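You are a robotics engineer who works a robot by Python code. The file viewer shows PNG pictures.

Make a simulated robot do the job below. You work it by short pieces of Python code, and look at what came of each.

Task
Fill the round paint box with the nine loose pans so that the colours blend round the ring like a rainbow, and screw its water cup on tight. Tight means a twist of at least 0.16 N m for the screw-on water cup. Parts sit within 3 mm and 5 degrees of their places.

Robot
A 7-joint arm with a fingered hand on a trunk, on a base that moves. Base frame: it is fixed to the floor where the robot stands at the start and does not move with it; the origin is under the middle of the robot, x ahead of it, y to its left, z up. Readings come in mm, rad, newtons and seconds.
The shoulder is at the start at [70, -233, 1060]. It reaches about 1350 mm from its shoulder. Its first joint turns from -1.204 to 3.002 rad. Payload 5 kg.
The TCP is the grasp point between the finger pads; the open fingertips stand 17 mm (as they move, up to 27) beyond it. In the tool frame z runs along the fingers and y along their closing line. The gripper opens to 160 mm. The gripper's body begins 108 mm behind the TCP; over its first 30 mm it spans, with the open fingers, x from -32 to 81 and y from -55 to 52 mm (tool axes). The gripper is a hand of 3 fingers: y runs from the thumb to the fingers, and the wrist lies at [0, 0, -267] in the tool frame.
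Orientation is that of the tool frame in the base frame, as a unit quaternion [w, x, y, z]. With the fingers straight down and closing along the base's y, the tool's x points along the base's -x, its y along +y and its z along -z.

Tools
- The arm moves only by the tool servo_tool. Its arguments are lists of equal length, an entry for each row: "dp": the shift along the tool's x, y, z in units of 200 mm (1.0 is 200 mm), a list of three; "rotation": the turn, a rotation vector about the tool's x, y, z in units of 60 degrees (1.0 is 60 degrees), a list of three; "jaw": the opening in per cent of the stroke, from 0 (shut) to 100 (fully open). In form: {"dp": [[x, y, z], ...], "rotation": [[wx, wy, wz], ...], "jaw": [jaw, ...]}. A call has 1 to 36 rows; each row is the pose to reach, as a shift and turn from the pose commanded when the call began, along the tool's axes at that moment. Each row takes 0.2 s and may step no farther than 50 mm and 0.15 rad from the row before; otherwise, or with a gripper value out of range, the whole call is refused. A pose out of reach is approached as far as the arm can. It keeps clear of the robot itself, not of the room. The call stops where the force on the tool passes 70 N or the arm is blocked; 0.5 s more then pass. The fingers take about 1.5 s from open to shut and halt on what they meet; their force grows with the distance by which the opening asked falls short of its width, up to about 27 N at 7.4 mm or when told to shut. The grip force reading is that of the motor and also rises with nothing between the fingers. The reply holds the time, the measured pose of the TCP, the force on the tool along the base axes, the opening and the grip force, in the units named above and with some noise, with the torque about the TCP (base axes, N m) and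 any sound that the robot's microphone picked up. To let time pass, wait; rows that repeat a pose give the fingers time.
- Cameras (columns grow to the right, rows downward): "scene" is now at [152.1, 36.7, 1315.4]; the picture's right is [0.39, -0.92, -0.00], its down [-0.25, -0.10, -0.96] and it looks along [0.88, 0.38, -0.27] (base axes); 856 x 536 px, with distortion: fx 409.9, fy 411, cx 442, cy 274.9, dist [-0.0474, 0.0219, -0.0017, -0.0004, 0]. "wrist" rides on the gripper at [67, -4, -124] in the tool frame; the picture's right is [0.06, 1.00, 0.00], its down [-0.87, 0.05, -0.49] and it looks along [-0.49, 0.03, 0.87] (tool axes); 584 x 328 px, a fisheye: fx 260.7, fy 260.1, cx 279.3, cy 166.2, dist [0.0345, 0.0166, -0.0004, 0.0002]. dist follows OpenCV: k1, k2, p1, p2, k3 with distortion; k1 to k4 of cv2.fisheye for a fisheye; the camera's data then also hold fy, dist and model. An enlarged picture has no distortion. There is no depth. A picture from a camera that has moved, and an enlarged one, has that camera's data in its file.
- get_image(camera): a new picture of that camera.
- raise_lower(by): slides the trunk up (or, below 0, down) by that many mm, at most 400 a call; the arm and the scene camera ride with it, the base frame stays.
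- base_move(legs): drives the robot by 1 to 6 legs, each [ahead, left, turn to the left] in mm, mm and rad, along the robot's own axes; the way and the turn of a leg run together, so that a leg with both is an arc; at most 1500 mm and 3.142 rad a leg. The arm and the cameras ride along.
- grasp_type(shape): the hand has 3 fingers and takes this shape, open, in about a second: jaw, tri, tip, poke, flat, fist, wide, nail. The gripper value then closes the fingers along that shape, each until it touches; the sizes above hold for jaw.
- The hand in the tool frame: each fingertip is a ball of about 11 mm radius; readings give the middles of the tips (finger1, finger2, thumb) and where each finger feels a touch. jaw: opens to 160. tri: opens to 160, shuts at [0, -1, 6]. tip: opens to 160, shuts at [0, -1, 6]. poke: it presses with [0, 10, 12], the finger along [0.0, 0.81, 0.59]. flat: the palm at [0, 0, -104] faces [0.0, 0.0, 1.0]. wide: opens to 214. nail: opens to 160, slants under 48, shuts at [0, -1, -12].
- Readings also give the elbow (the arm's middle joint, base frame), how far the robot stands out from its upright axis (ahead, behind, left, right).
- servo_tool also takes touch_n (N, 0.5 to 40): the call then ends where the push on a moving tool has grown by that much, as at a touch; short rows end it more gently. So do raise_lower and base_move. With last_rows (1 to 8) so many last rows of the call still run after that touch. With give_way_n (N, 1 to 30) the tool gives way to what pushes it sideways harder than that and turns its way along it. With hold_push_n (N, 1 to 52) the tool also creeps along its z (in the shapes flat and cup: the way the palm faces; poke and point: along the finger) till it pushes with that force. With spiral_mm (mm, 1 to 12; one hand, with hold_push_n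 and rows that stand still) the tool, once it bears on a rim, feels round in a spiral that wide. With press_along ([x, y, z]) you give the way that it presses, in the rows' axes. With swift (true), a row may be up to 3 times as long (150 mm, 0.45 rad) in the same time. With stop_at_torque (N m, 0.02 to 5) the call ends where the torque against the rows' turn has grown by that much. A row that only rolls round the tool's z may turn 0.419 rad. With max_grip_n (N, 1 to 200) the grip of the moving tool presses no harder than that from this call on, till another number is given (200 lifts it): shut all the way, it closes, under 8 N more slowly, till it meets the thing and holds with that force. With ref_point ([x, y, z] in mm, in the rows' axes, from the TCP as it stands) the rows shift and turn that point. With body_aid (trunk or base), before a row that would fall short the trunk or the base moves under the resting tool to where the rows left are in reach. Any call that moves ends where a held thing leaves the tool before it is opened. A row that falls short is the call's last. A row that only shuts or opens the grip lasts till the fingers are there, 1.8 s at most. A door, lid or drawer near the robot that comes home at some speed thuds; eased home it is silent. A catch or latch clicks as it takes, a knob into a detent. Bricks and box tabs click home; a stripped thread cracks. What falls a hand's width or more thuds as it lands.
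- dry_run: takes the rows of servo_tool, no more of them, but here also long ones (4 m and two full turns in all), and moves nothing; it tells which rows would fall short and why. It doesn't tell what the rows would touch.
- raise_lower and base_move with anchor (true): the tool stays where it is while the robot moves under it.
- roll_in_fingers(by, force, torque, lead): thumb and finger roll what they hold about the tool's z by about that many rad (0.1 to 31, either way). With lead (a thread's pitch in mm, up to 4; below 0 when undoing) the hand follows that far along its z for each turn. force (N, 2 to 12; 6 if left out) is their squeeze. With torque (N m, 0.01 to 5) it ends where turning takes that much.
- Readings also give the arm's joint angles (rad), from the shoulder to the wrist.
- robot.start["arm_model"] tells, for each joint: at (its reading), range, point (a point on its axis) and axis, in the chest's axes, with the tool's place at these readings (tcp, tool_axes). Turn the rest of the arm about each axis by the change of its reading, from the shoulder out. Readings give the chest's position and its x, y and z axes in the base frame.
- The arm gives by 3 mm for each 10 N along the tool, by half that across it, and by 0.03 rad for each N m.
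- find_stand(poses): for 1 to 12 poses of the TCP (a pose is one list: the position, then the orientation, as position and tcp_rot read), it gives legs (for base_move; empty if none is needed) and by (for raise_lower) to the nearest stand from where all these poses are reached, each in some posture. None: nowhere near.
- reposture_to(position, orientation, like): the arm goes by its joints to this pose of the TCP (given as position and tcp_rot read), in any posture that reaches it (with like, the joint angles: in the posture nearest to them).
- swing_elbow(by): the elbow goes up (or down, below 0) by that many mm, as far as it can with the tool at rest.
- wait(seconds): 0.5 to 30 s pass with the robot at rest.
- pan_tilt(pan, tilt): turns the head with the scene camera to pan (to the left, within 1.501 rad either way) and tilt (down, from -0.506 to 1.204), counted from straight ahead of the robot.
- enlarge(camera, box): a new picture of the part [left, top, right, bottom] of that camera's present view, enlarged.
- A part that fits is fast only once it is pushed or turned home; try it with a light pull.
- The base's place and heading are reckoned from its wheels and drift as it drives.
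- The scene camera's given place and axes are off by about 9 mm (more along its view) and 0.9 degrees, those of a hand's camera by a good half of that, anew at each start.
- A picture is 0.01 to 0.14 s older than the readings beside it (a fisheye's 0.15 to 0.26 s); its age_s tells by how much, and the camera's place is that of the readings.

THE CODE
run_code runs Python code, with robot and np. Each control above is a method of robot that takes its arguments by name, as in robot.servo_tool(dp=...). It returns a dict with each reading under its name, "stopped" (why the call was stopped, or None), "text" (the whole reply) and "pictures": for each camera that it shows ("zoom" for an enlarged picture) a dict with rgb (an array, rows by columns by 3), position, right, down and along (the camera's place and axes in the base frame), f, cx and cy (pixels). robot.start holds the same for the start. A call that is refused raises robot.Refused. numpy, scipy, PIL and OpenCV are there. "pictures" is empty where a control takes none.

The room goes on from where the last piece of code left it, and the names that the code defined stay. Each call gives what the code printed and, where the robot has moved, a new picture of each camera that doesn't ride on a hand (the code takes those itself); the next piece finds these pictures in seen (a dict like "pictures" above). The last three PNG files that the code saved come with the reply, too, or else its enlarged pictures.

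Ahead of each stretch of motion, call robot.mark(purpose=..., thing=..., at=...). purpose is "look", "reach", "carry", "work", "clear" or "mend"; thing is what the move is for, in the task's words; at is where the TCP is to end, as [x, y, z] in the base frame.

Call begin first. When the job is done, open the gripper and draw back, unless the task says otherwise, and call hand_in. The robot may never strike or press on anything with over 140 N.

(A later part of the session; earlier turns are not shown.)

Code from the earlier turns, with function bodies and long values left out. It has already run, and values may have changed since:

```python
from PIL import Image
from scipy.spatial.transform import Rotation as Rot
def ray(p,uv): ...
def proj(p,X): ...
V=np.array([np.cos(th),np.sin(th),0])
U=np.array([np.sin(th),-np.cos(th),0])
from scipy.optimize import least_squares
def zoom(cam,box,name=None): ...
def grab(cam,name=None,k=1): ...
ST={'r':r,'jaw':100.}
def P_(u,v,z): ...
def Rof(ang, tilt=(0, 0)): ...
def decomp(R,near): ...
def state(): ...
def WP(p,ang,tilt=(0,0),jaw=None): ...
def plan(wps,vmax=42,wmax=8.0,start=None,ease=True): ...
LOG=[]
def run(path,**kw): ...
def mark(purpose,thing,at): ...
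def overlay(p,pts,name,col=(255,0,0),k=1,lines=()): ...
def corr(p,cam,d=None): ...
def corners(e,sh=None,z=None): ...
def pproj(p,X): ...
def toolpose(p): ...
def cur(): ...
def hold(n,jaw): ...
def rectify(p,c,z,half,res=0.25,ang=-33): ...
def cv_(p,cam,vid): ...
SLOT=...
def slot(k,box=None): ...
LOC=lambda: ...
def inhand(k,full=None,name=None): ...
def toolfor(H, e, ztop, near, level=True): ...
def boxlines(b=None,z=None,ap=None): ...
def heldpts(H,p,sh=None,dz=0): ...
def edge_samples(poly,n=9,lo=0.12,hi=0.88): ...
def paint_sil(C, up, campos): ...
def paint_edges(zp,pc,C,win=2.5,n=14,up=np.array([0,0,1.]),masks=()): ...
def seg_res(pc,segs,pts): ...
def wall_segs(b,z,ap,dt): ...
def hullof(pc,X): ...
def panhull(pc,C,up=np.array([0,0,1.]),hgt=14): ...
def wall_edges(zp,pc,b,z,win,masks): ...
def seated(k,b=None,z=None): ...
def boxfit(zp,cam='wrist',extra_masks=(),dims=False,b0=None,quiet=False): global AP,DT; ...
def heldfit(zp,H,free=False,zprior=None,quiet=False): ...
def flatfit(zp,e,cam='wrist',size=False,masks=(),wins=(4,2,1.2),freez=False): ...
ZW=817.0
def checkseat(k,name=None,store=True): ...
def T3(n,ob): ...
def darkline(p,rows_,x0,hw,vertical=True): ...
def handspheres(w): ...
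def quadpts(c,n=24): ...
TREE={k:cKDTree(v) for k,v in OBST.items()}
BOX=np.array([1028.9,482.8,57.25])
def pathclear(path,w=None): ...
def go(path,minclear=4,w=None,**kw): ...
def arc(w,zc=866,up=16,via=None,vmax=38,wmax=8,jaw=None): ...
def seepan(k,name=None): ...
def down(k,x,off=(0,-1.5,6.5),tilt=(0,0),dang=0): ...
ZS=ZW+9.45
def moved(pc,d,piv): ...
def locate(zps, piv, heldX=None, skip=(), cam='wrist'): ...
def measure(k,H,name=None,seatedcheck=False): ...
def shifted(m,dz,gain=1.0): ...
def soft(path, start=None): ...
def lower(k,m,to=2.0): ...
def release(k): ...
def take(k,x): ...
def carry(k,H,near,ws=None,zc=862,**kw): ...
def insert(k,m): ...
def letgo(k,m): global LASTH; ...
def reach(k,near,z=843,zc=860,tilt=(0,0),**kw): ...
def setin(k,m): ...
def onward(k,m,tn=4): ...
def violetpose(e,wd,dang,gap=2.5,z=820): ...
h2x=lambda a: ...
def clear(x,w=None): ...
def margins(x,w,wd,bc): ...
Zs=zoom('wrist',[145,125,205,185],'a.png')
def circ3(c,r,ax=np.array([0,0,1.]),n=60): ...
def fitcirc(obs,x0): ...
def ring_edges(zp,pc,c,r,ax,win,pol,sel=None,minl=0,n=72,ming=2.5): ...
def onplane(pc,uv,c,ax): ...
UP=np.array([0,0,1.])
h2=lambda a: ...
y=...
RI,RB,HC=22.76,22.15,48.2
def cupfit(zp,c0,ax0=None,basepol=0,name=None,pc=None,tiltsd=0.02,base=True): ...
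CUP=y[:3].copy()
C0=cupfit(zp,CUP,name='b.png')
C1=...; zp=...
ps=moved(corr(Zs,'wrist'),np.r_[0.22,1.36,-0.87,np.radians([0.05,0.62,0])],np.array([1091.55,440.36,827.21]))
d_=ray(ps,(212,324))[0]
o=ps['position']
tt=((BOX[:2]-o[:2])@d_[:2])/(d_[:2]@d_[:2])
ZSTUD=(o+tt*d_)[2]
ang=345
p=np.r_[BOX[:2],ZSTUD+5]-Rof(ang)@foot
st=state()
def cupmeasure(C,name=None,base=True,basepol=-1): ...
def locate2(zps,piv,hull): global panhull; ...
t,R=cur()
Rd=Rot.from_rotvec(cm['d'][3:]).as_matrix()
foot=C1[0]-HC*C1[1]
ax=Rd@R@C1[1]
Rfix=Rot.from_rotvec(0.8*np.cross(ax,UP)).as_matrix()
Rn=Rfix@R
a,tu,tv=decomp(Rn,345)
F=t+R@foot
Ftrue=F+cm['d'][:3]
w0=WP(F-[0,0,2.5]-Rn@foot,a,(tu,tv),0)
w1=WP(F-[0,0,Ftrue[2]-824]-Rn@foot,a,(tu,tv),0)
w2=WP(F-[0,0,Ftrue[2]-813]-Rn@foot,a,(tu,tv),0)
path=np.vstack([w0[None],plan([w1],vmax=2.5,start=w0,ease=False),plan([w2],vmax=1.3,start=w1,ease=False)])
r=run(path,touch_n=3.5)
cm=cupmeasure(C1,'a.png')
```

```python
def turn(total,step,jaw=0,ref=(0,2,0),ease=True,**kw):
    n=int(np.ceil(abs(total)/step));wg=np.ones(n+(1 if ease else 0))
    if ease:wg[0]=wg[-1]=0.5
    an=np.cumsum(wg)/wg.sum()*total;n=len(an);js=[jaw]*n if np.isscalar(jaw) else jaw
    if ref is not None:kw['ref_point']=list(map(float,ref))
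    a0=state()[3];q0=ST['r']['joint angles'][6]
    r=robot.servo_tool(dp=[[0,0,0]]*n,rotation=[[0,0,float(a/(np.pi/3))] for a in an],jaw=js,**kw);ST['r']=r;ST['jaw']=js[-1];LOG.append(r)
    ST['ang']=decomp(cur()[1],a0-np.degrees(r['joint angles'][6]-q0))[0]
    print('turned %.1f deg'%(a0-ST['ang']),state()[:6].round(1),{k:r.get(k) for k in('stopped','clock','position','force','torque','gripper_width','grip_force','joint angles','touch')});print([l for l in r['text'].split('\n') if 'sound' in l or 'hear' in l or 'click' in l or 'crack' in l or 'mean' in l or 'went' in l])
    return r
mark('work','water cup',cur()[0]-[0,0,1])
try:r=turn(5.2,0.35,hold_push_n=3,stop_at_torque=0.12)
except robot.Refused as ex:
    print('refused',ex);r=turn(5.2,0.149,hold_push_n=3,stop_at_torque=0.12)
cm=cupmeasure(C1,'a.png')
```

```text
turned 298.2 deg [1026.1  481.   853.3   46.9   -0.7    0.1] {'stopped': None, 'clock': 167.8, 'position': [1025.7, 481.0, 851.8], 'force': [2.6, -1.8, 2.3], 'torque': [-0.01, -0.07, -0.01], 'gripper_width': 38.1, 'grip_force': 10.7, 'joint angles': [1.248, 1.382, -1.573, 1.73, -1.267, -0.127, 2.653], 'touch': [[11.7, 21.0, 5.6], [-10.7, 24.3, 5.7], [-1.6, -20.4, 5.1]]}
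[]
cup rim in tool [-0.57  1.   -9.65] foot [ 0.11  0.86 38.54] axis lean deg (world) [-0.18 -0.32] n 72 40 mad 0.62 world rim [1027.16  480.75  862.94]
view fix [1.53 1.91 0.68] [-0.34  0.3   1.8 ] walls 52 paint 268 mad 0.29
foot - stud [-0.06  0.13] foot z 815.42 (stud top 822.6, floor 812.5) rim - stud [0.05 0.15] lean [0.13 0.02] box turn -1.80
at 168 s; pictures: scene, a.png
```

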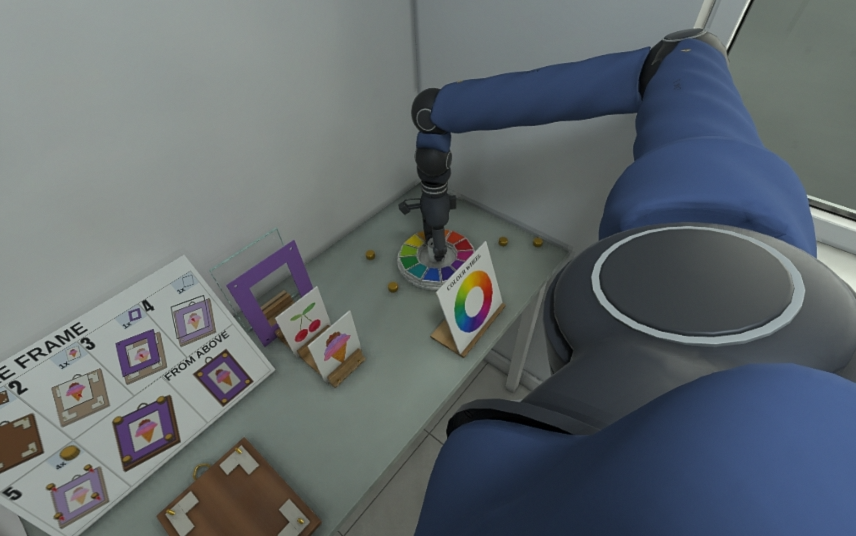

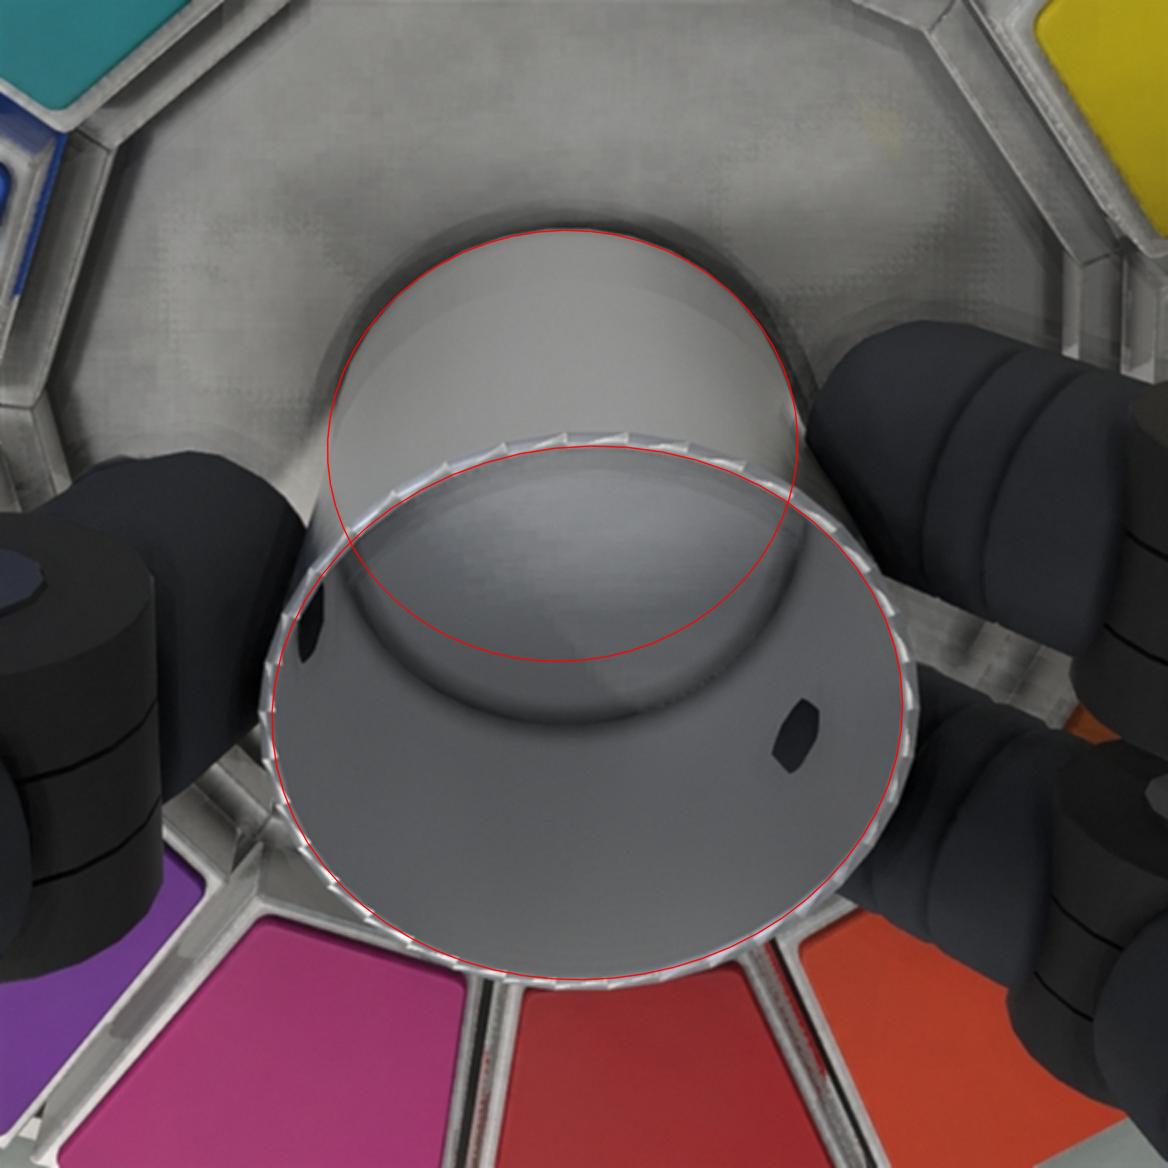

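```python
def boxscene():
    zb=zoom('scene',[385,215,490,300]);return locate([zb],np.r_[BOX[:2],ZW],cam='scene')
def back(total,dz=-1.5):
    n=int(np.ceil(total/0.41));an=np.r_[0,-np.arange(1,n+1)*total/n];a0=state()[3]
    r=robot.servo_tool(dp=[[0,0,dz/200]]*(n+1),rotation=[[0,0,float(a/(np.pi/3))] for a in an],jaw=[35.5]*(n+1));ST['r']=r;ST['jaw']=35.5
    ST['ang']=decomp(cur()[1],a0+np.degrees(total))[0];print('back',state()[:6].round(1),r['stopped'],r['force'],r['joint angles'],r.get('touch'));return r
def regrip(N,dxy=(0,0)):
    r=robot.servo_tool(dp=[[dxy[0]/200,dxy[1]/200,0]],rotation=[[0,0,0]],jaw=[0],max_grip_n=N);ST['r']=r;ST['jaw']=0
    print({k:r.get(k) for k in('stopped','clock','force','torque','gripper_width','grip_force','touch')});return r
boxscene()
mark('work','water cup',cur()[0])
back(5.2);cm=cupmeasure(C1,'a.png');boxscene()
```

```text
view fix [ 1.76 -0.25 -0.6 ] [ 0.12 -0.02  0.02] walls 54 paint 308 mad 0.41
back [1023.8  480.7  854.2  345.2   -0.6   -0.1] None [-0.2, -0.2, 0.5] [1.44, 1.384, -1.798, 1.744, -1.223, -0.105, -2.534] None
cup rim in tool [ 2.9   1.08 -8.43] foot [ 2.63  0.38 39.77] axis lean deg (world) [ 0.2  -0.12] n 72 40 mad 0.62 world rim [1026.62  481.9   862.61]
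view fix [2.43 0.84 0.81] [-0.15  0.13 -1.54] walls 44 paint 278 mad 0.46
foot - stud [-0.02  0.04] foot z 815.23 (stud top 822.6, floor 812.5) rim - stud [0.26 0.06] lean [0.34 0.03] box turn 1.54
view fix [ 2.12 -0.22 -1.11] [ 0.13 -0.03  0.  ] walls 30 paint 231 mad 0.37
at 171 s; pictures: scene, a.png
```

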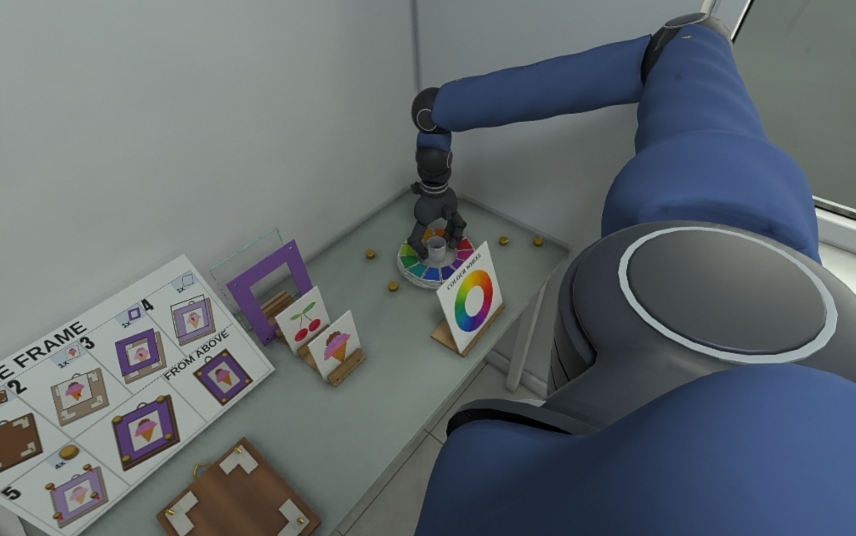

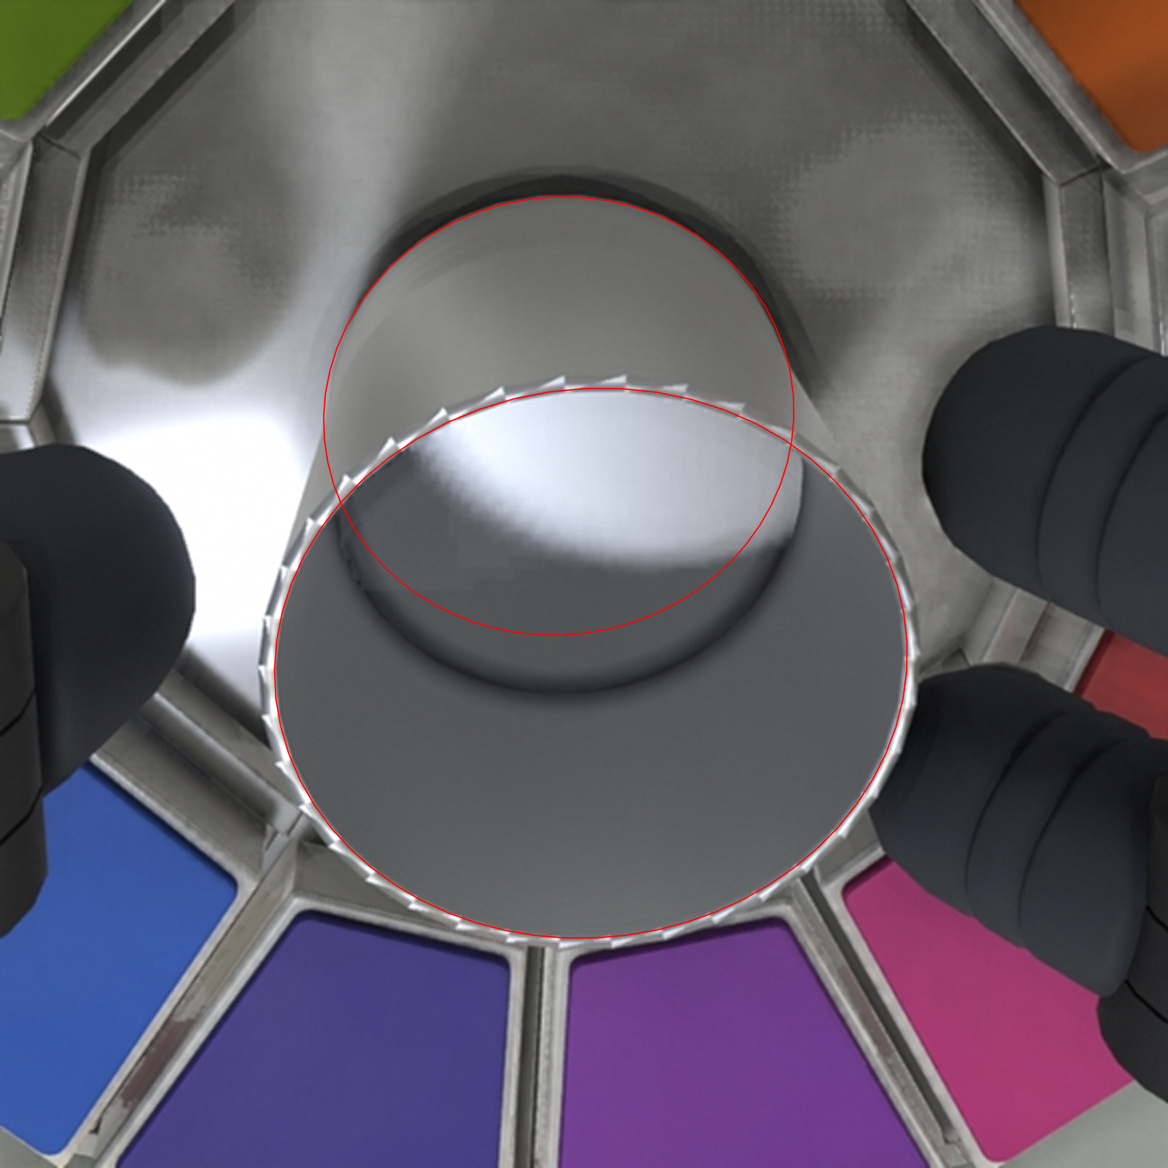

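```python
def back(total,dz=-1.2):
    n=int(np.ceil(total/0.41));an=np.r_[0,-np.arange(1,n+1)*total/n];a0=state()[3]
    r=robot.servo_tool(dp=[[0,0,dz/200]]*(n+1),rotation=[[0,0,float(a/(np.pi/3))] for a in an],jaw=[35.5]*(n+1),ref_point=[0,2,0]);ST['r']=r;ST['jaw']=35.5
    ST['ang']=decomp(cur()[1],a0+np.degrees(total))[0];print('back',state()[:6].round(1),r['stopped'],r['force'],r['joint angles'],r.get('touch'));return r
def centre(cm): 
    rim,a=cm['C'];g=rim-14*a;return (g[0]-0.2,g[1]-1.0)
regrip(9,centre(cm))
r=turn(5.2,0.35,hold_push_n=2.5,stop_at_torque=0.12);cm=cupmeasure(C1)
if not r['stopped']:
    back(5.2);cm=cupmeasure(C1,'a.png')
boxscene();
```

```text
{'stopped': None, 'clock': 171.9, 'force': [0.4, -0.2, 0.1], 'torque': [-0.03, 0.06, 0.01], 'gripper_width': 42.6, 'grip_force': 0.1, 'touch': [[11.3, 22.2, 6.0], None, [1.2, -21.5, 5.1]]}
turned 298.0 deg [1026.4  482.8  852.5   47.    -0.9    0.3] {'stopped': None, 'clock': 176.6, 'position': [1026.0, 481.5, 850.8], 'force': [-1.1, -0.9, 3.0], 'torque': [-0.03, -0.01, 0.05], 'gripper_width': 39.1, 'grip_force': 8.9, 'joint angles': [1.08, 1.377, -1.37, 1.721, -1.312, -0.15, 2.639], 'touch': [[11.3, 22.4, 6.2], [-12.2, 23.1, 6.3], [0.5, -21.0, 4.6]]}
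[]
cup rim in tool [ -0.53   1.   -10.5 ] foot [ 0.24  1.03 37.69] axis lean deg (world) [-0.36 -0.17] n 72 40 mad 0.64 world rim [1027.39  482.63  863.05]
view fix [ 1.26  0.21 -0.39] [-0.26  0.24  3.72] walls 47 paint 269 mad 0.26
foot - stud [0.05 0.17] foot z 814.46 (stud top 822.6, floor 812.5) rim - stud [-0.05  0.24] lean [-0.12  0.08] box turn -3.72
back [1026.9  483.9  852.9  345.4   -0.9    0.1] None [0.0, -0.1, 1.5] [1.206, 1.377, -1.529, 1.724, -1.271, -0.14, -2.557] None
cup rim in tool [ 0.28  1.79 -9.83] foot [ 0.04  1.09 38.36] axis lean deg (world) [0.11 0.15] n 71 40 mad 0.63 world rim [1028.21  482.83  862.72]
view fix [ 0.81  0.14 -0.17] [ 0.09  0.26 -2.13] walls 44 paint 272 mad 0.47
foot - stud [0.03 0.05] foot z 814.35 (stud top 822.6, floor 812.5) rim - stud [0.34 0.1 ] lean [0.37 0.06] box turn 2.13
view fix [ 2.09 -0.21 -1.  ] [ 0.15 -0.04  0.02] walls 28 paint 234 mad 0.36
at 180 s; pictures: scene, a.png
```

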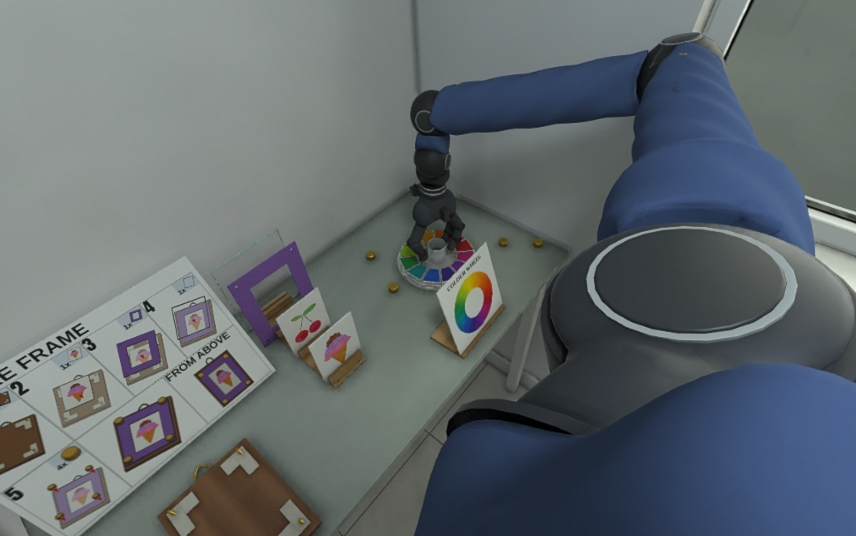

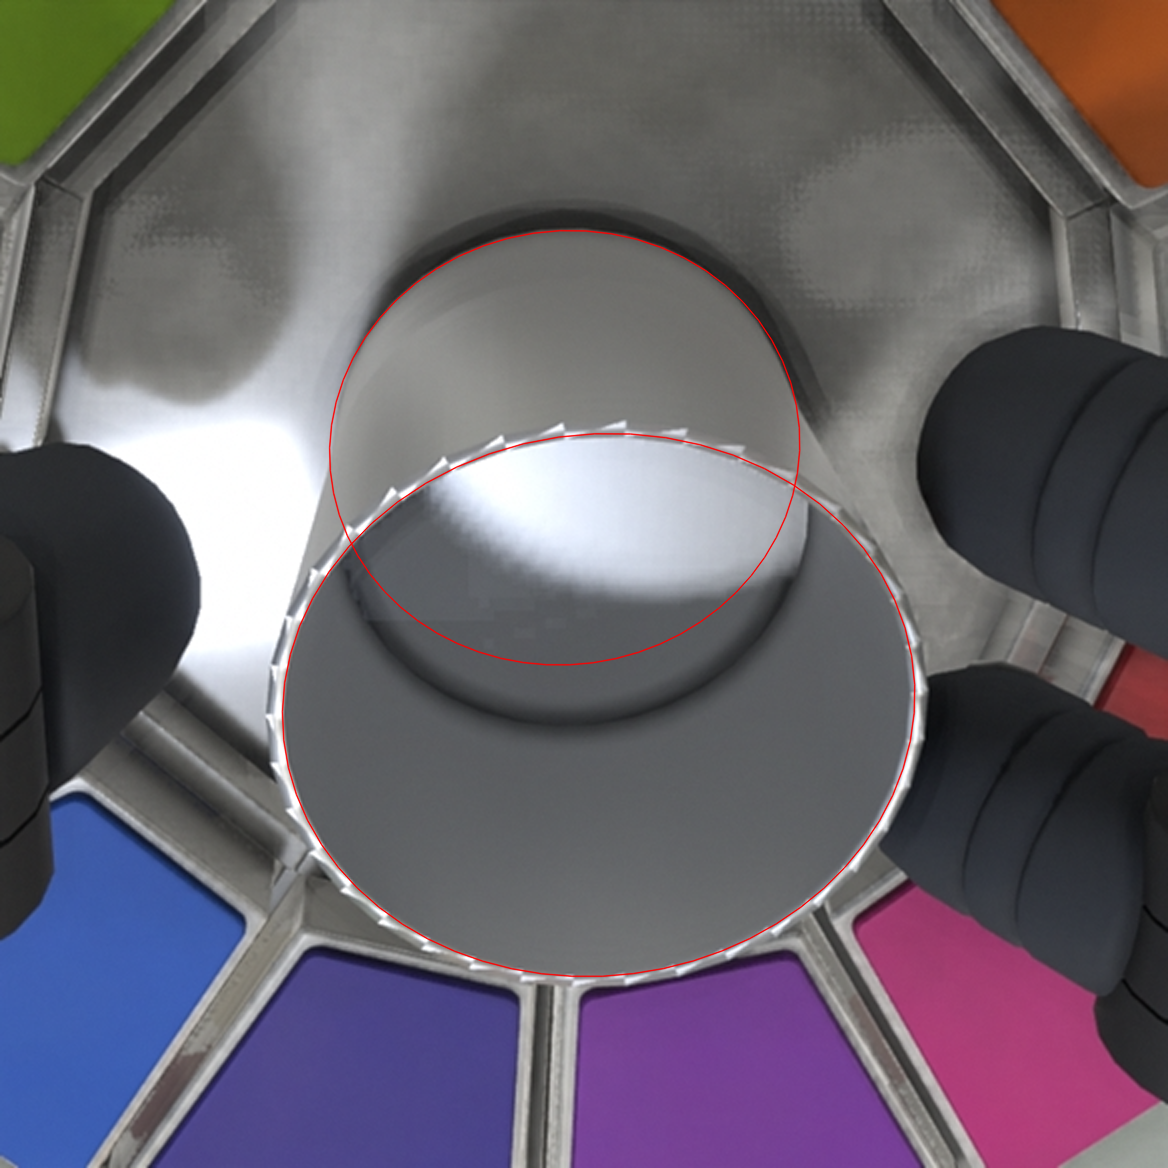

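```python
def regrip(N,dxy=(0,0)):
    sh=np.hypot(*dxy)>0.8;dp=[dxy[0]/200,dxy[1]/200,0] if sh else [0,0,0];n=2 if sh else 1
    r=robot.servo_tool(dp=[dp]*n,rotation=[[0,0,0]]*n,jaw=[0]*n,max_grip_n=N);ST['r']=r;ST['jaw']=0
    print({k:r.get(k) for k in('stopped','clock','force','torque','gripper_width','grip_force','touch')});return r
regrip(7,centre(cm))
r=turn(5.2,0.24,hold_push_n=2,stop_at_torque=0.10);print(r['text']);cm=cupmeasure(C1);boxscene();
```

```text
{'stopped': None, 'clock': 181.6, 'force': [-0.1, 0.5, -0.7], 'torque': [-0.04, -0.01, -0.02], 'gripper_width': 38.0, 'grip_force': 5.1, 'touch': [[11.5, 23.5, 6.3], [-9.6, 24.8, 5.9], [-0.6, -20.3, 5.0]]}
turned 298.3 deg [1026.9  481.   851.5   46.8   -0.9    0.1] {'stopped': None, 'clock': 186.8, 'position': [1026.5, 480.4, 849.3], 'force': [1.5, -1.0, 3.1], 'torque': [0.02, -0.02, 0.03], 'gripper_width': 38.1, 'grip_force': 7.5, 'joint angles': [0.89, 1.365, -1.154, 1.712, -1.344, -0.183, 2.625], 'touch': [[11.3, 21.9, 6.8], [-10.6, 22.6, 5.9], [-2.1, -20.6, 4.8]]}
[]
clock: 186.8
position: [1026.5, 480.4, 849.3]
tcp_rot: [0.006, 0.616, 0.788, 0.001]
force: [1.5, -1.0, 3.1]
torque: [0.02, -0.02, 0.03]
gripper_width: 38.1
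grip_force: 7.5
shape: jaw
fingertips: [[15.3, 30.3, 5.5], [-15.7, 29.8, 6.5], [-0.4, -29.7, 5.0]]
touch: [[11.3, 21.9, 6.8], [-10.6, 22.6, 5.9], [-2.1, -20.6, 4.8]]
joint angles: [0.89, 1.365, -1.154, 1.712, -1.344, -0.183, 2.625]
elbow: [896.5, 89.9, 1317.7]
joints allow a turn about the tool's z of: [0.349, -5.585]
trunk travel left (down, up): [-786.0, 154.0]
robot x, y, heading: [140.1, 346.8, 0.998]
stands out: [669.0, 280.0, 280.0, 866.0]
chest position: [149.4, 346.3, 1398.0]
chest axes: [[0.5437, 0.8393, -0.0025], [-0.8393, 0.5437, 0.0063], [0.0067, -0.0014, 1.0]]
head pan, tilt: [-0.901, 0.841]
cup rim in tool [ -0.75   1.39 -10.5 ] foot [-0.05  1.03 37.69] axis lean deg (world) [-0.04 -0.11] n 72 40 mad 0.58 world rim [1028.28  480.7   862.03]
view fix [ 0.57  2.03 -0.7 ] [-0.18  0.31  0.27] walls 48 paint 270 mad 0.26
foot - stud [-0.01  0.02] foot z 813.14 (stud top 822.6, floor 812.5) rim - stud [0.22 0.08] lean [0.27 0.07] box turn -0.27
view fix [ 1.83 -0.22 -0.83] [ 0.12 -0.02  0.03] walls 58 paint 308 mad 0.4
at 187 s; pictures: scene, 697_zoom.png, 698_zoom.png, 699_zoom.png
```

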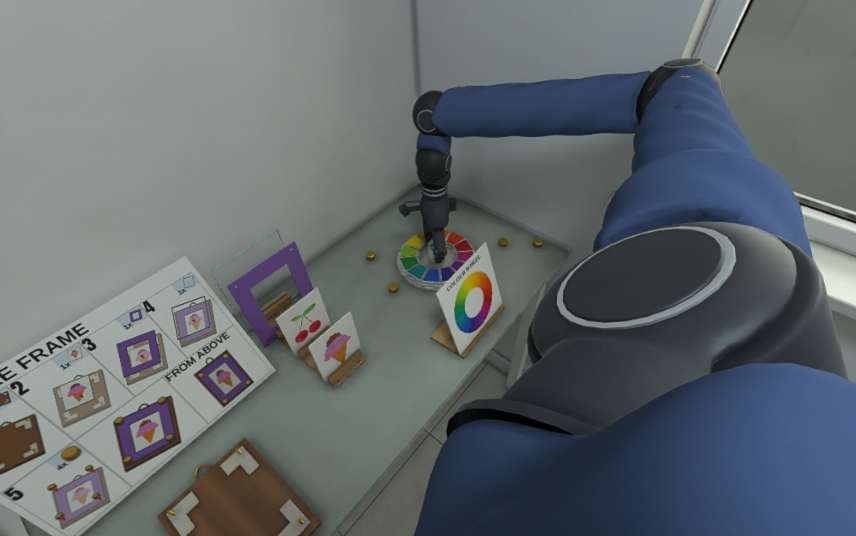

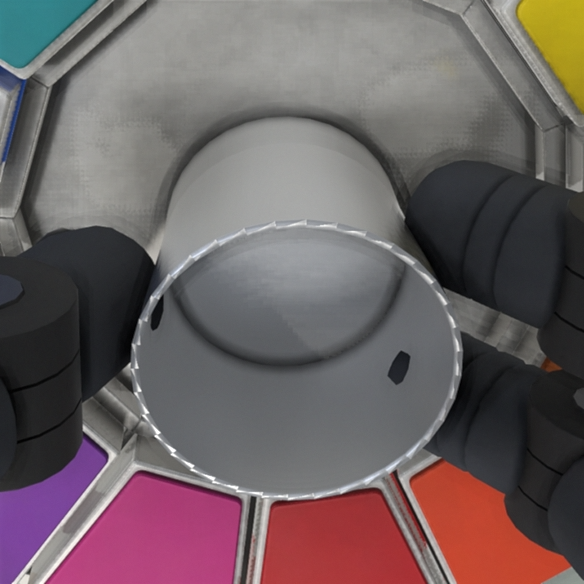

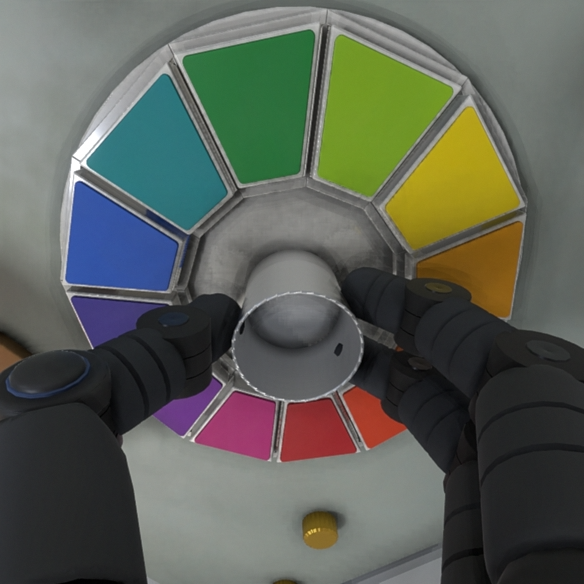

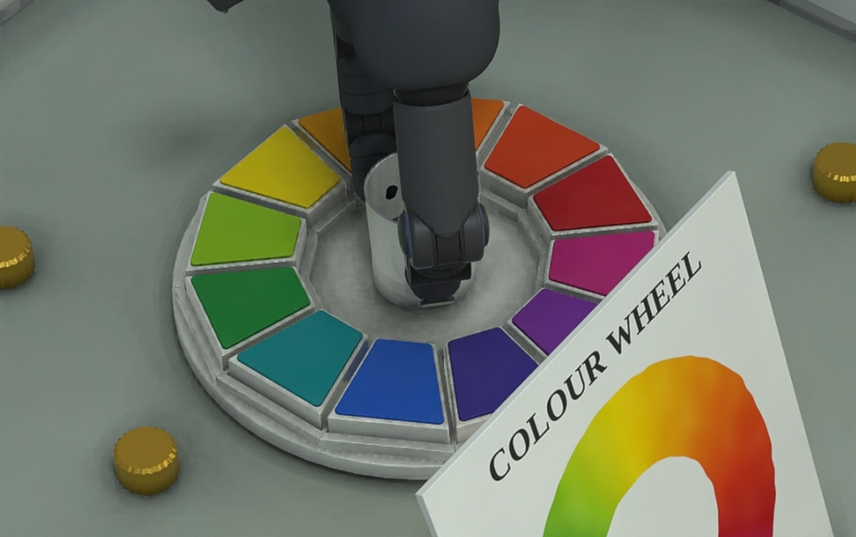

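```python
back(4.9,dz=-2.5);cm=cupmeasure(C1)
regrip(10,centre(cm))
r=turn(4.9,0.145,hold_push_n=3,stop_at_torque=0.11);print(r['text']);cm=cupmeasure(C1,'a.png');boxscene();
```

```text
back [1025.4  483.1  853.2  328.    -0.9    0. ] None [-0.1, 0.2, -0.4] [1.033, 1.372, -1.311, 1.719, -1.321, -0.162, -2.267] None
cup rim in tool [ 0.72  1.8  -8.16] foot [ 0.08  1.49 40.03] axis lean deg (world) [0.1 0.5] n 69 40 mad 0.68 world rim [1026.74  481.87  861.44]
view fix [2.3  1.33 0.35] [ 0.29  0.41 -2.07] walls 58 paint 287 mad 0.44
foot - stud [ 0.05 -0.02] foot z 813.59 (stud top 822.6, floor 812.5) rim - stud [0.49 0.15] lean [0.52 0.2 ] box turn 2.07
{'stopped': None, 'clock': 191.7, 'force': [0.2, -0.7, 0.5], 'torque': [-0.05, -0.04, -0.02], 'gripper_width': 37.6, 'grip_force': 10.2, 'touch': [[10.8, 23.5, 5.9], [-9.9, 22.8, 6.7], [-1.2, -20.2, 4.9]]}
turned 219.3 deg [1029.3  481.7  852.9  108.4   -0.9    0.1] {'stopped': 'stopped in row 29: the torque grew by the amount asked; the commanded pose is now the measured one', 'clock': 197.9, 'position': [1028.0, 480.6, 851.1], 'force': [-1.9, -1.6, 0.4], 'torque': [0.01, -0.03, -0.19], 'gripper_width': 37.2, 'grip_force': 10.0, 'joint angles': [0.82, 1.358, -1.056, 1.709, -1.375, -0.192, 1.543], 'touch': [[10.7, 21.1, 6.0], [-10.9, 21.7, 6.7], [-0.4, -20.7, 4.5]]}
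[]
clock: 197.9
position: [1028.0, 480.6, 851.1]
tcp_rot: [0.005, 0.126, 0.992, -0.004]
force: [-1.9, -1.6, 0.4]
torque: [0.01, -0.03, -0.19]
gripper_width: 37.2
grip_force: 10.0
shape: jaw
fingertips: [[14.9, 28.1, 5.9], [-15.5, 29.3, 5.6], [0.3, -29.4, 5.4]]
touch: [[10.7, 21.1, 6.0], [-10.9, 21.7, 6.7], [-0.4, -20.7, 4.5]]
joint angles: [0.82, 1.358, -1.056, 1.709, -1.375, -0.192, 1.543]
elbow: [898.7, 90.9, 1304.4]
joints allow a turn about the tool's z of: [1.396, -4.538]
trunk travel left (down, up): [-786.0, 154.0]
robot x, y, heading: [140.1, 346.8, 0.998]
stands out: [676.0, 280.0, 280.0, 866.0]
chest position: [150.8, 345.5, 1395.7]
chest axes: [[0.5436, 0.8393, -0.0026], [-0.8393, 0.5436, 0.0063], [0.0067, -0.0012, 1.0]]
head pan, tilt: [-0.901, 0.841]
stopped in row 29: the torque grew by the amount asked; the commanded pose is now the measured one
cup rim in tool [-0.76 -0.11 -7.67] foot [-0.5   0.73 40.52] axis lean deg (world) [-0.69 -0.43] n 70 40 mad 0.53 world rim [1029.92  481.51  860.57]
view fix [-0.81  0.99 -0.52] [-0.32  0.02 -1.91] walls 42 paint 271 mad 0.34
foot - stud [0.78 0.07] foot z 811.85 (stud top 822.6, floor 812.5) rim - stud [ 0.21 -0.  ] lean [-0.68 -0.09] box turn 1.91
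view fix [ 1.82 -0.26 -0.67] [ 0.11 -0.    0.02] walls 28 paint 249 mad 0.38
at 198 s; pictures: scene, a.png
```

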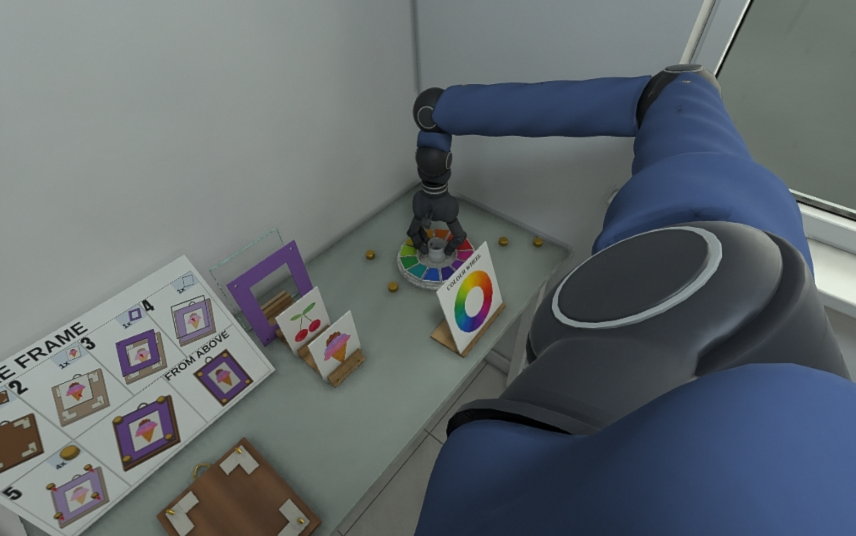

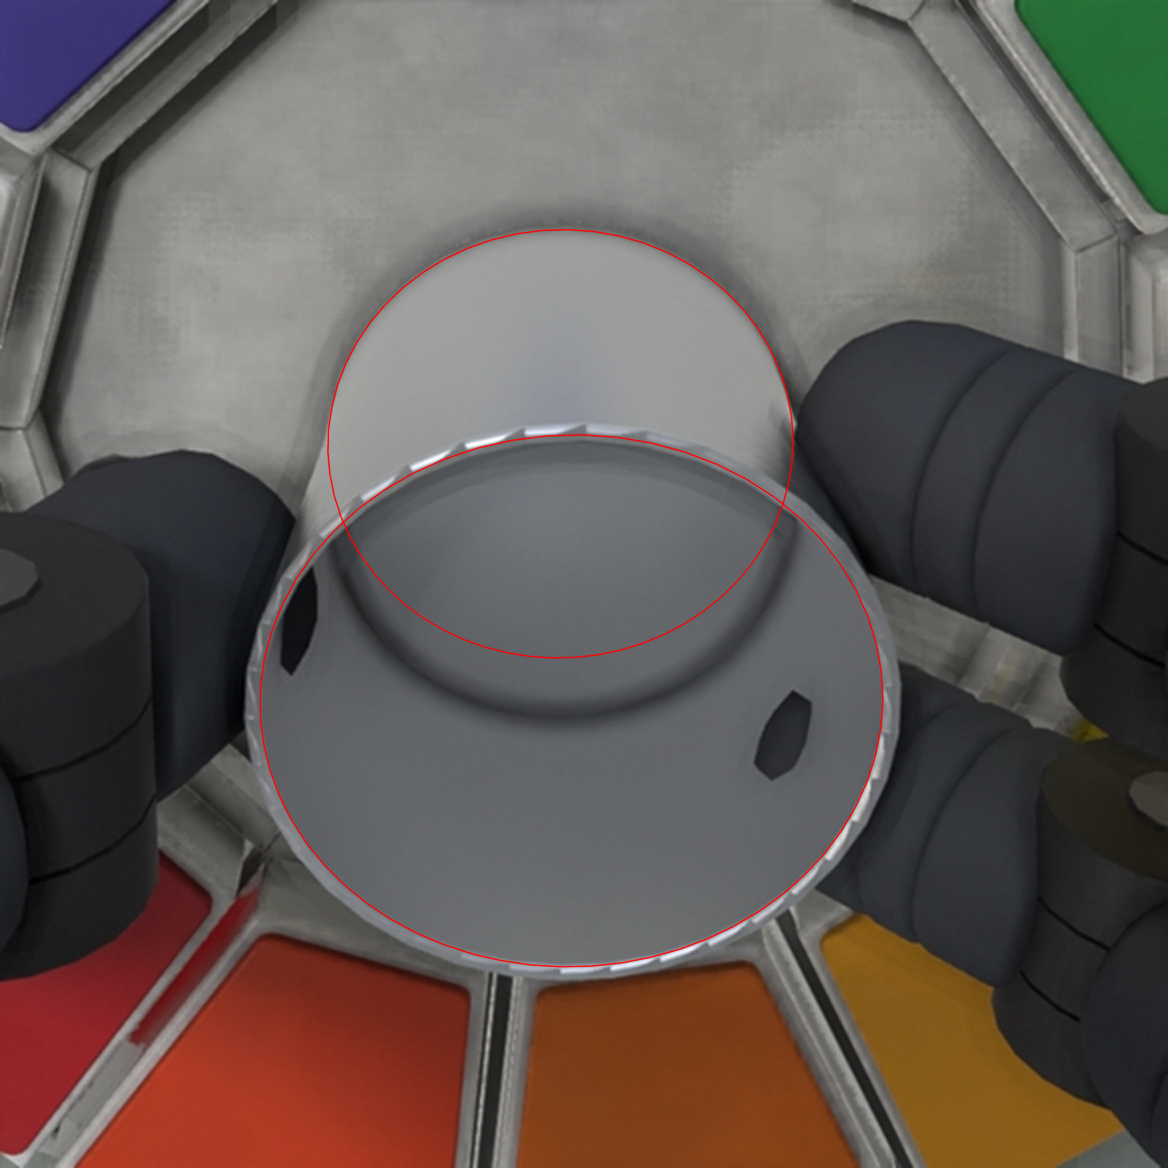

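```python
def nudge(a,n=3,N=None,dz=0,still=2):
    an=np.r_[np.arange(1,n+1)*a/n,[a]*still];kw={} if N is None else dict(max_grip_n=N)
    r=robot.servo_tool(dp=[[0,0,dz/200]]*len(an),rotation=[[0,0,float(x/(np.pi/3))] for x in an],jaw=[0]*len(an),ref_point=[0,1.5,0],**kw);ST['r']=r
    ST['ang']=state()[3];print('ang %.2f'%ST['ang'],{k:r.get(k) for k in('stopped','clock','force','torque','grip_force','touch')},[k for k in r if k not in LOG[0]],[l for l in r['text'].split('\n') if 'mean' in l or 'sound' in l]);return r
Zr0=zoom('wrist',[215,85,365,235])
r=nudge(0.07,dz=0.6)
Zr1=zoom('wrist',[215,85,365,235]);Image.fromarray(np.hstack([Zr0['rgb'],Zr1['rgb']])).save('a.png')
```

```text
ang 105.02 {'stopped': None, 'clock': 199.0, 'force': [0.4, -1.4, 0.0], 'torque': [-0.02, 0.02, 0.18], 'grip_force': 9.6, 'touch': [[10.4, 22.2, 5.7], [-11.0, 22.0, 6.2], [-0.5, -21.2, 5.2]]} ['mean force', 'touch'] ['mean force: [-1.04, -1.15, 0.24]']
at 199 s; pictures: scene, a.png
```

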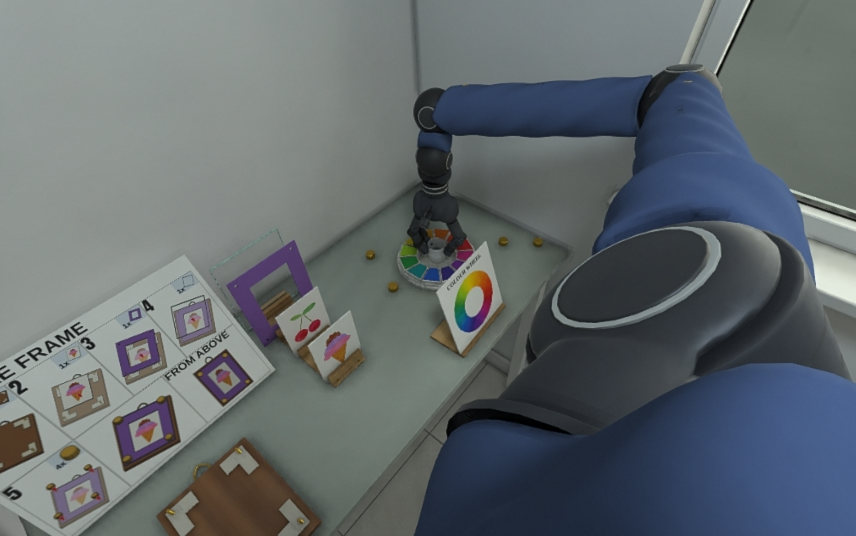

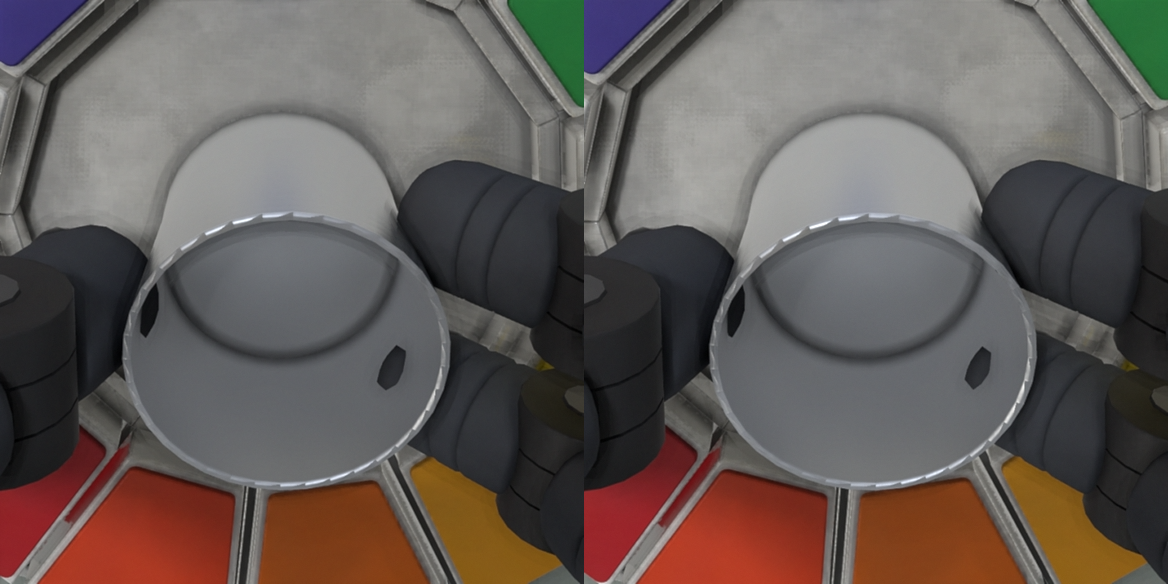

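```python
r=nudge(0.035,N=14,dz=0.3);Zr2=zoom('wrist',[215,85,365,235]);Image.fromarray(np.hstack([Zr1['rgb'],Zr2['rgb']])).save('a.png');boxscene();print(r['text'])
```

```text
ang 103.32 {'stopped': None, 'clock': 200.1, 'force': [-1.8, -2.4, 4.4], 'torque': [0.08, 0.01, 0.24], 'grip_force': 14.8, 'touch': [[11.5, 21.9, 5.7], [-11.3, 22.0, 5.8], [-0.3, -20.1, 5.8]]} ['mean force', 'touch'] ['mean force: [-1.77, -1.89, 4.49]']
view fix [ 1.63 -0.23 -0.54] [0.12 0.   0.02] walls 30 paint 252 mad 0.36
clock: 200.1
position: [1027.0, 480.0, 849.4]
tcp_rot: [0.005, 0.171, 0.985, -0.003]
force: [-1.8, -2.4, 4.4]
mean force: [-1.77, -1.89, 4.49]
torque: [0.08, 0.01, 0.24]
gripper_width: 36.8
grip_force: 14.8
shape: jaw
fingertips: [[14.9, 28.1, 5.9], [-14.6, 29.8, 5.9], [0.8, -29.3, 5.0]]
touch: [[11.5, 21.9, 5.7], [-11.3, 22.0, 5.8], [-0.3, -20.1, 5.8]]
joint angles: [0.812, 1.361, -1.049, 1.71, -1.368, -0.19, 1.628]
elbow: [893.7, 88.1, 1308.1]
joints allow a turn about the tool's z of: [1.396, -4.538]
trunk travel left (down, up): [-786.0, 154.0]
robot x, y, heading: [140.1, 346.8, 0.998]
stands out: [675.0, 280.0, 280.0, 866.0]
chest position: [147.7, 345.9, 1395.2]
chest axes: [[0.5437, 0.8393, -0.0023], [-0.8393, 0.5437, 0.006], [0.0063, -0.0013, 1.0]]
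head pan, tilt: [-0.901, 0.841]
at 200 s; pictures: scene, a.png
```

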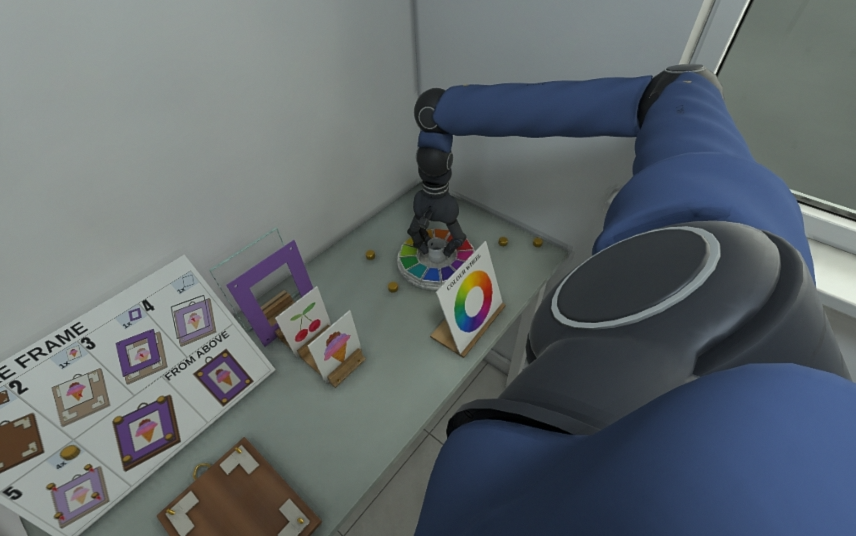

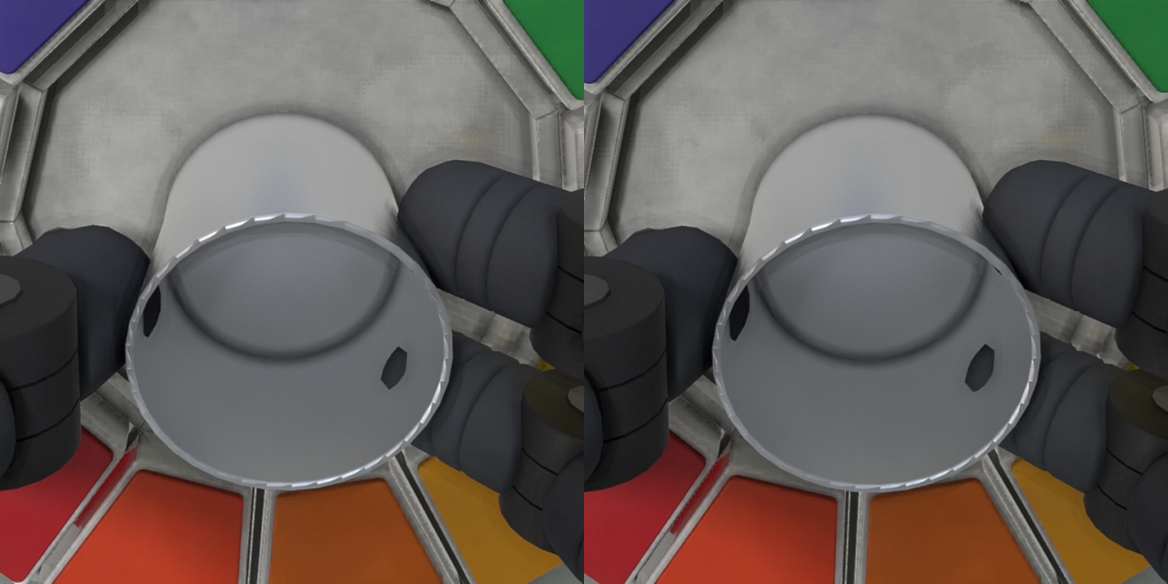

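```python
st=state();end=WP(np.r_[st[:2],1000]+25*U+10*V,st[3],jaw=70)
mark('clear','water cup',end)
r=robot.servo_tool(dp=[[0,0,0]],rotation=[[0,0,0]],jaw=[38]);ST['r']=r;ST['jaw']=38;print(r['torque'],r['force'],r.get('touch'),r['gripper_width'])
st=state();a=st.copy();a[2]+=45;a[6]=40
go(soft(plan([a,end],vmax=34)));robot.wait(seconds=0.5)
WF=grab('wrist');pc=corr(WF,'wrist');c=proj(pc,np.r_[BOX[:2],ZS])[0]
zb=zoom('wrist',[c[0]-105,max(0,c[1]-105),c[0]+105,c[1]+105],'a.png')
d=locate([zb],np.r_[BOX[:2],ZW])
ZF=zoom('scene',[300,170,565,335],'b.png');ZF2=zoom('scene',[392,215,482,295],'c.png');ds=locate([ZF2],np.r_[BOX[:2],ZW],cam='scene')
def refit(pcv,zp,k):
    x=seated(k);up=UP;sc=pcv['f']/((np.r_[x[:2],x[3]]-pcv['position'])@pcv['along'])
    for win in(2,1.2):
        E=paint_edges(zp,pcv,corners(x),win)
        if len(E)<16:return None
        x=least_squares(lambda y:np.r_[seg_res(pcv,paint_sil(corners(y),up,pcv['position']),E)/sc/0.08,(y[3]-ZS)/5],x,loss='soft_l1').x
    return (x-slot(k)).round(1),len(E)
pw=moved(corr(zb,'wrist'),d,np.r_[BOX[:2],ZW]);psn=moved(corr(ZF2,'scene'),ds,np.r_[BOX[:2],ZW])
import colorsys
for k in SLOT:
    u=pproj(pw,np.r_[slot(k)[:2],ZS][None])[0].round().astype(int);col=np.median(zb['rgb'][u[1]-4:u[1]+5,u[0]-4:u[0]+5].reshape(-1,3),0)
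    print(k,'dx dy dyaw dz',refit(pw,zb,k),'hue',round(colorsys.rgb_to_hsv(*col/255)[0]*360))
```

```text
[0.03, 0.0, -0.01] [0.5, -0.1, -0.2] None 60.5
path clearance ((81.7, 'card', [0.0, -74.0, -54.0]), 2)
rows 7 stopped None t 204.7 pos [1054.6  477.1  999.2] uv [625. 975.] ang/tilt [102.18  -0.57   0.01] err [ 0.61  1.81 -0.76 -1.14 -0.57  0.01] 
  F [-0.3, 0.3, -0.3] T [0.01, 0.0, 0.0] w 109.1 g 0.0 q [1.742, 1.422, -1.834, 1.751, -1.478, -0.005, 1.681] elb [ 713.  559. 1410.] 
  tips [[15.2, 65.3, 6.1], [-15.3, 66.3, 5.7], [0.5, -67.1, 5.5]] {}
view fix [-1.35  0.41  0.37] [-0.35 -0.05  0.08] walls 106 paint 384 mad 0.36
view fix [ 1.36 -0.41 -0.27] [ 0.11 -0.03  0.03] walls 64 paint 341 mad 0.35
yellow dx dy dyaw dz (array([ 0.2,  0.1,  0.1, -0.6]), 56) hue 53
yelgr dx dy dyaw dz (array([-0.3,  0. ,  0. , -0.5]), 56) hue 81
green dx dy dyaw dz (array([-0.7,  0.3,  0. , -0.9]), 56) hue 135
teal dx dy dyaw dz (array([ 0.4, -0.1,  0.1, -1.1]), 56) hue 184
blue dx dy dyaw dz (array([ 0. ,  0. ,  0. , -0.2]), 56) hue 222
bluevi dx dy dyaw dz (array([ 0.2, -0.1, -0.8, -1.7]), 56) hue 246
violet dx dy dyaw dz (array([ 0.5, -0.3,  0.3, -1.6]), 56) hue 279
magenta dx dy dyaw dz (array([ 0.5,  0.1, -0. , -1.4]), 56) hue 329
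red dx dy dyaw dz (array([ 0.4, -0.4, -0. , -1.5]), 56) hue 358
redor dx dy dyaw dz (array([ 0.3, -0.9,  0. , -0.6]), 56) hue 9
orange dx dy dyaw dz (array([-0.2, -0.2,  0.1, -0.5]), 56) hue 23
yelor dx dy dyaw dz (array([ 0. ,  0.4,  0. , -0.8]), 56) hue 38
at 205 s; pictures: scene, a.png, b.png, c.png
```

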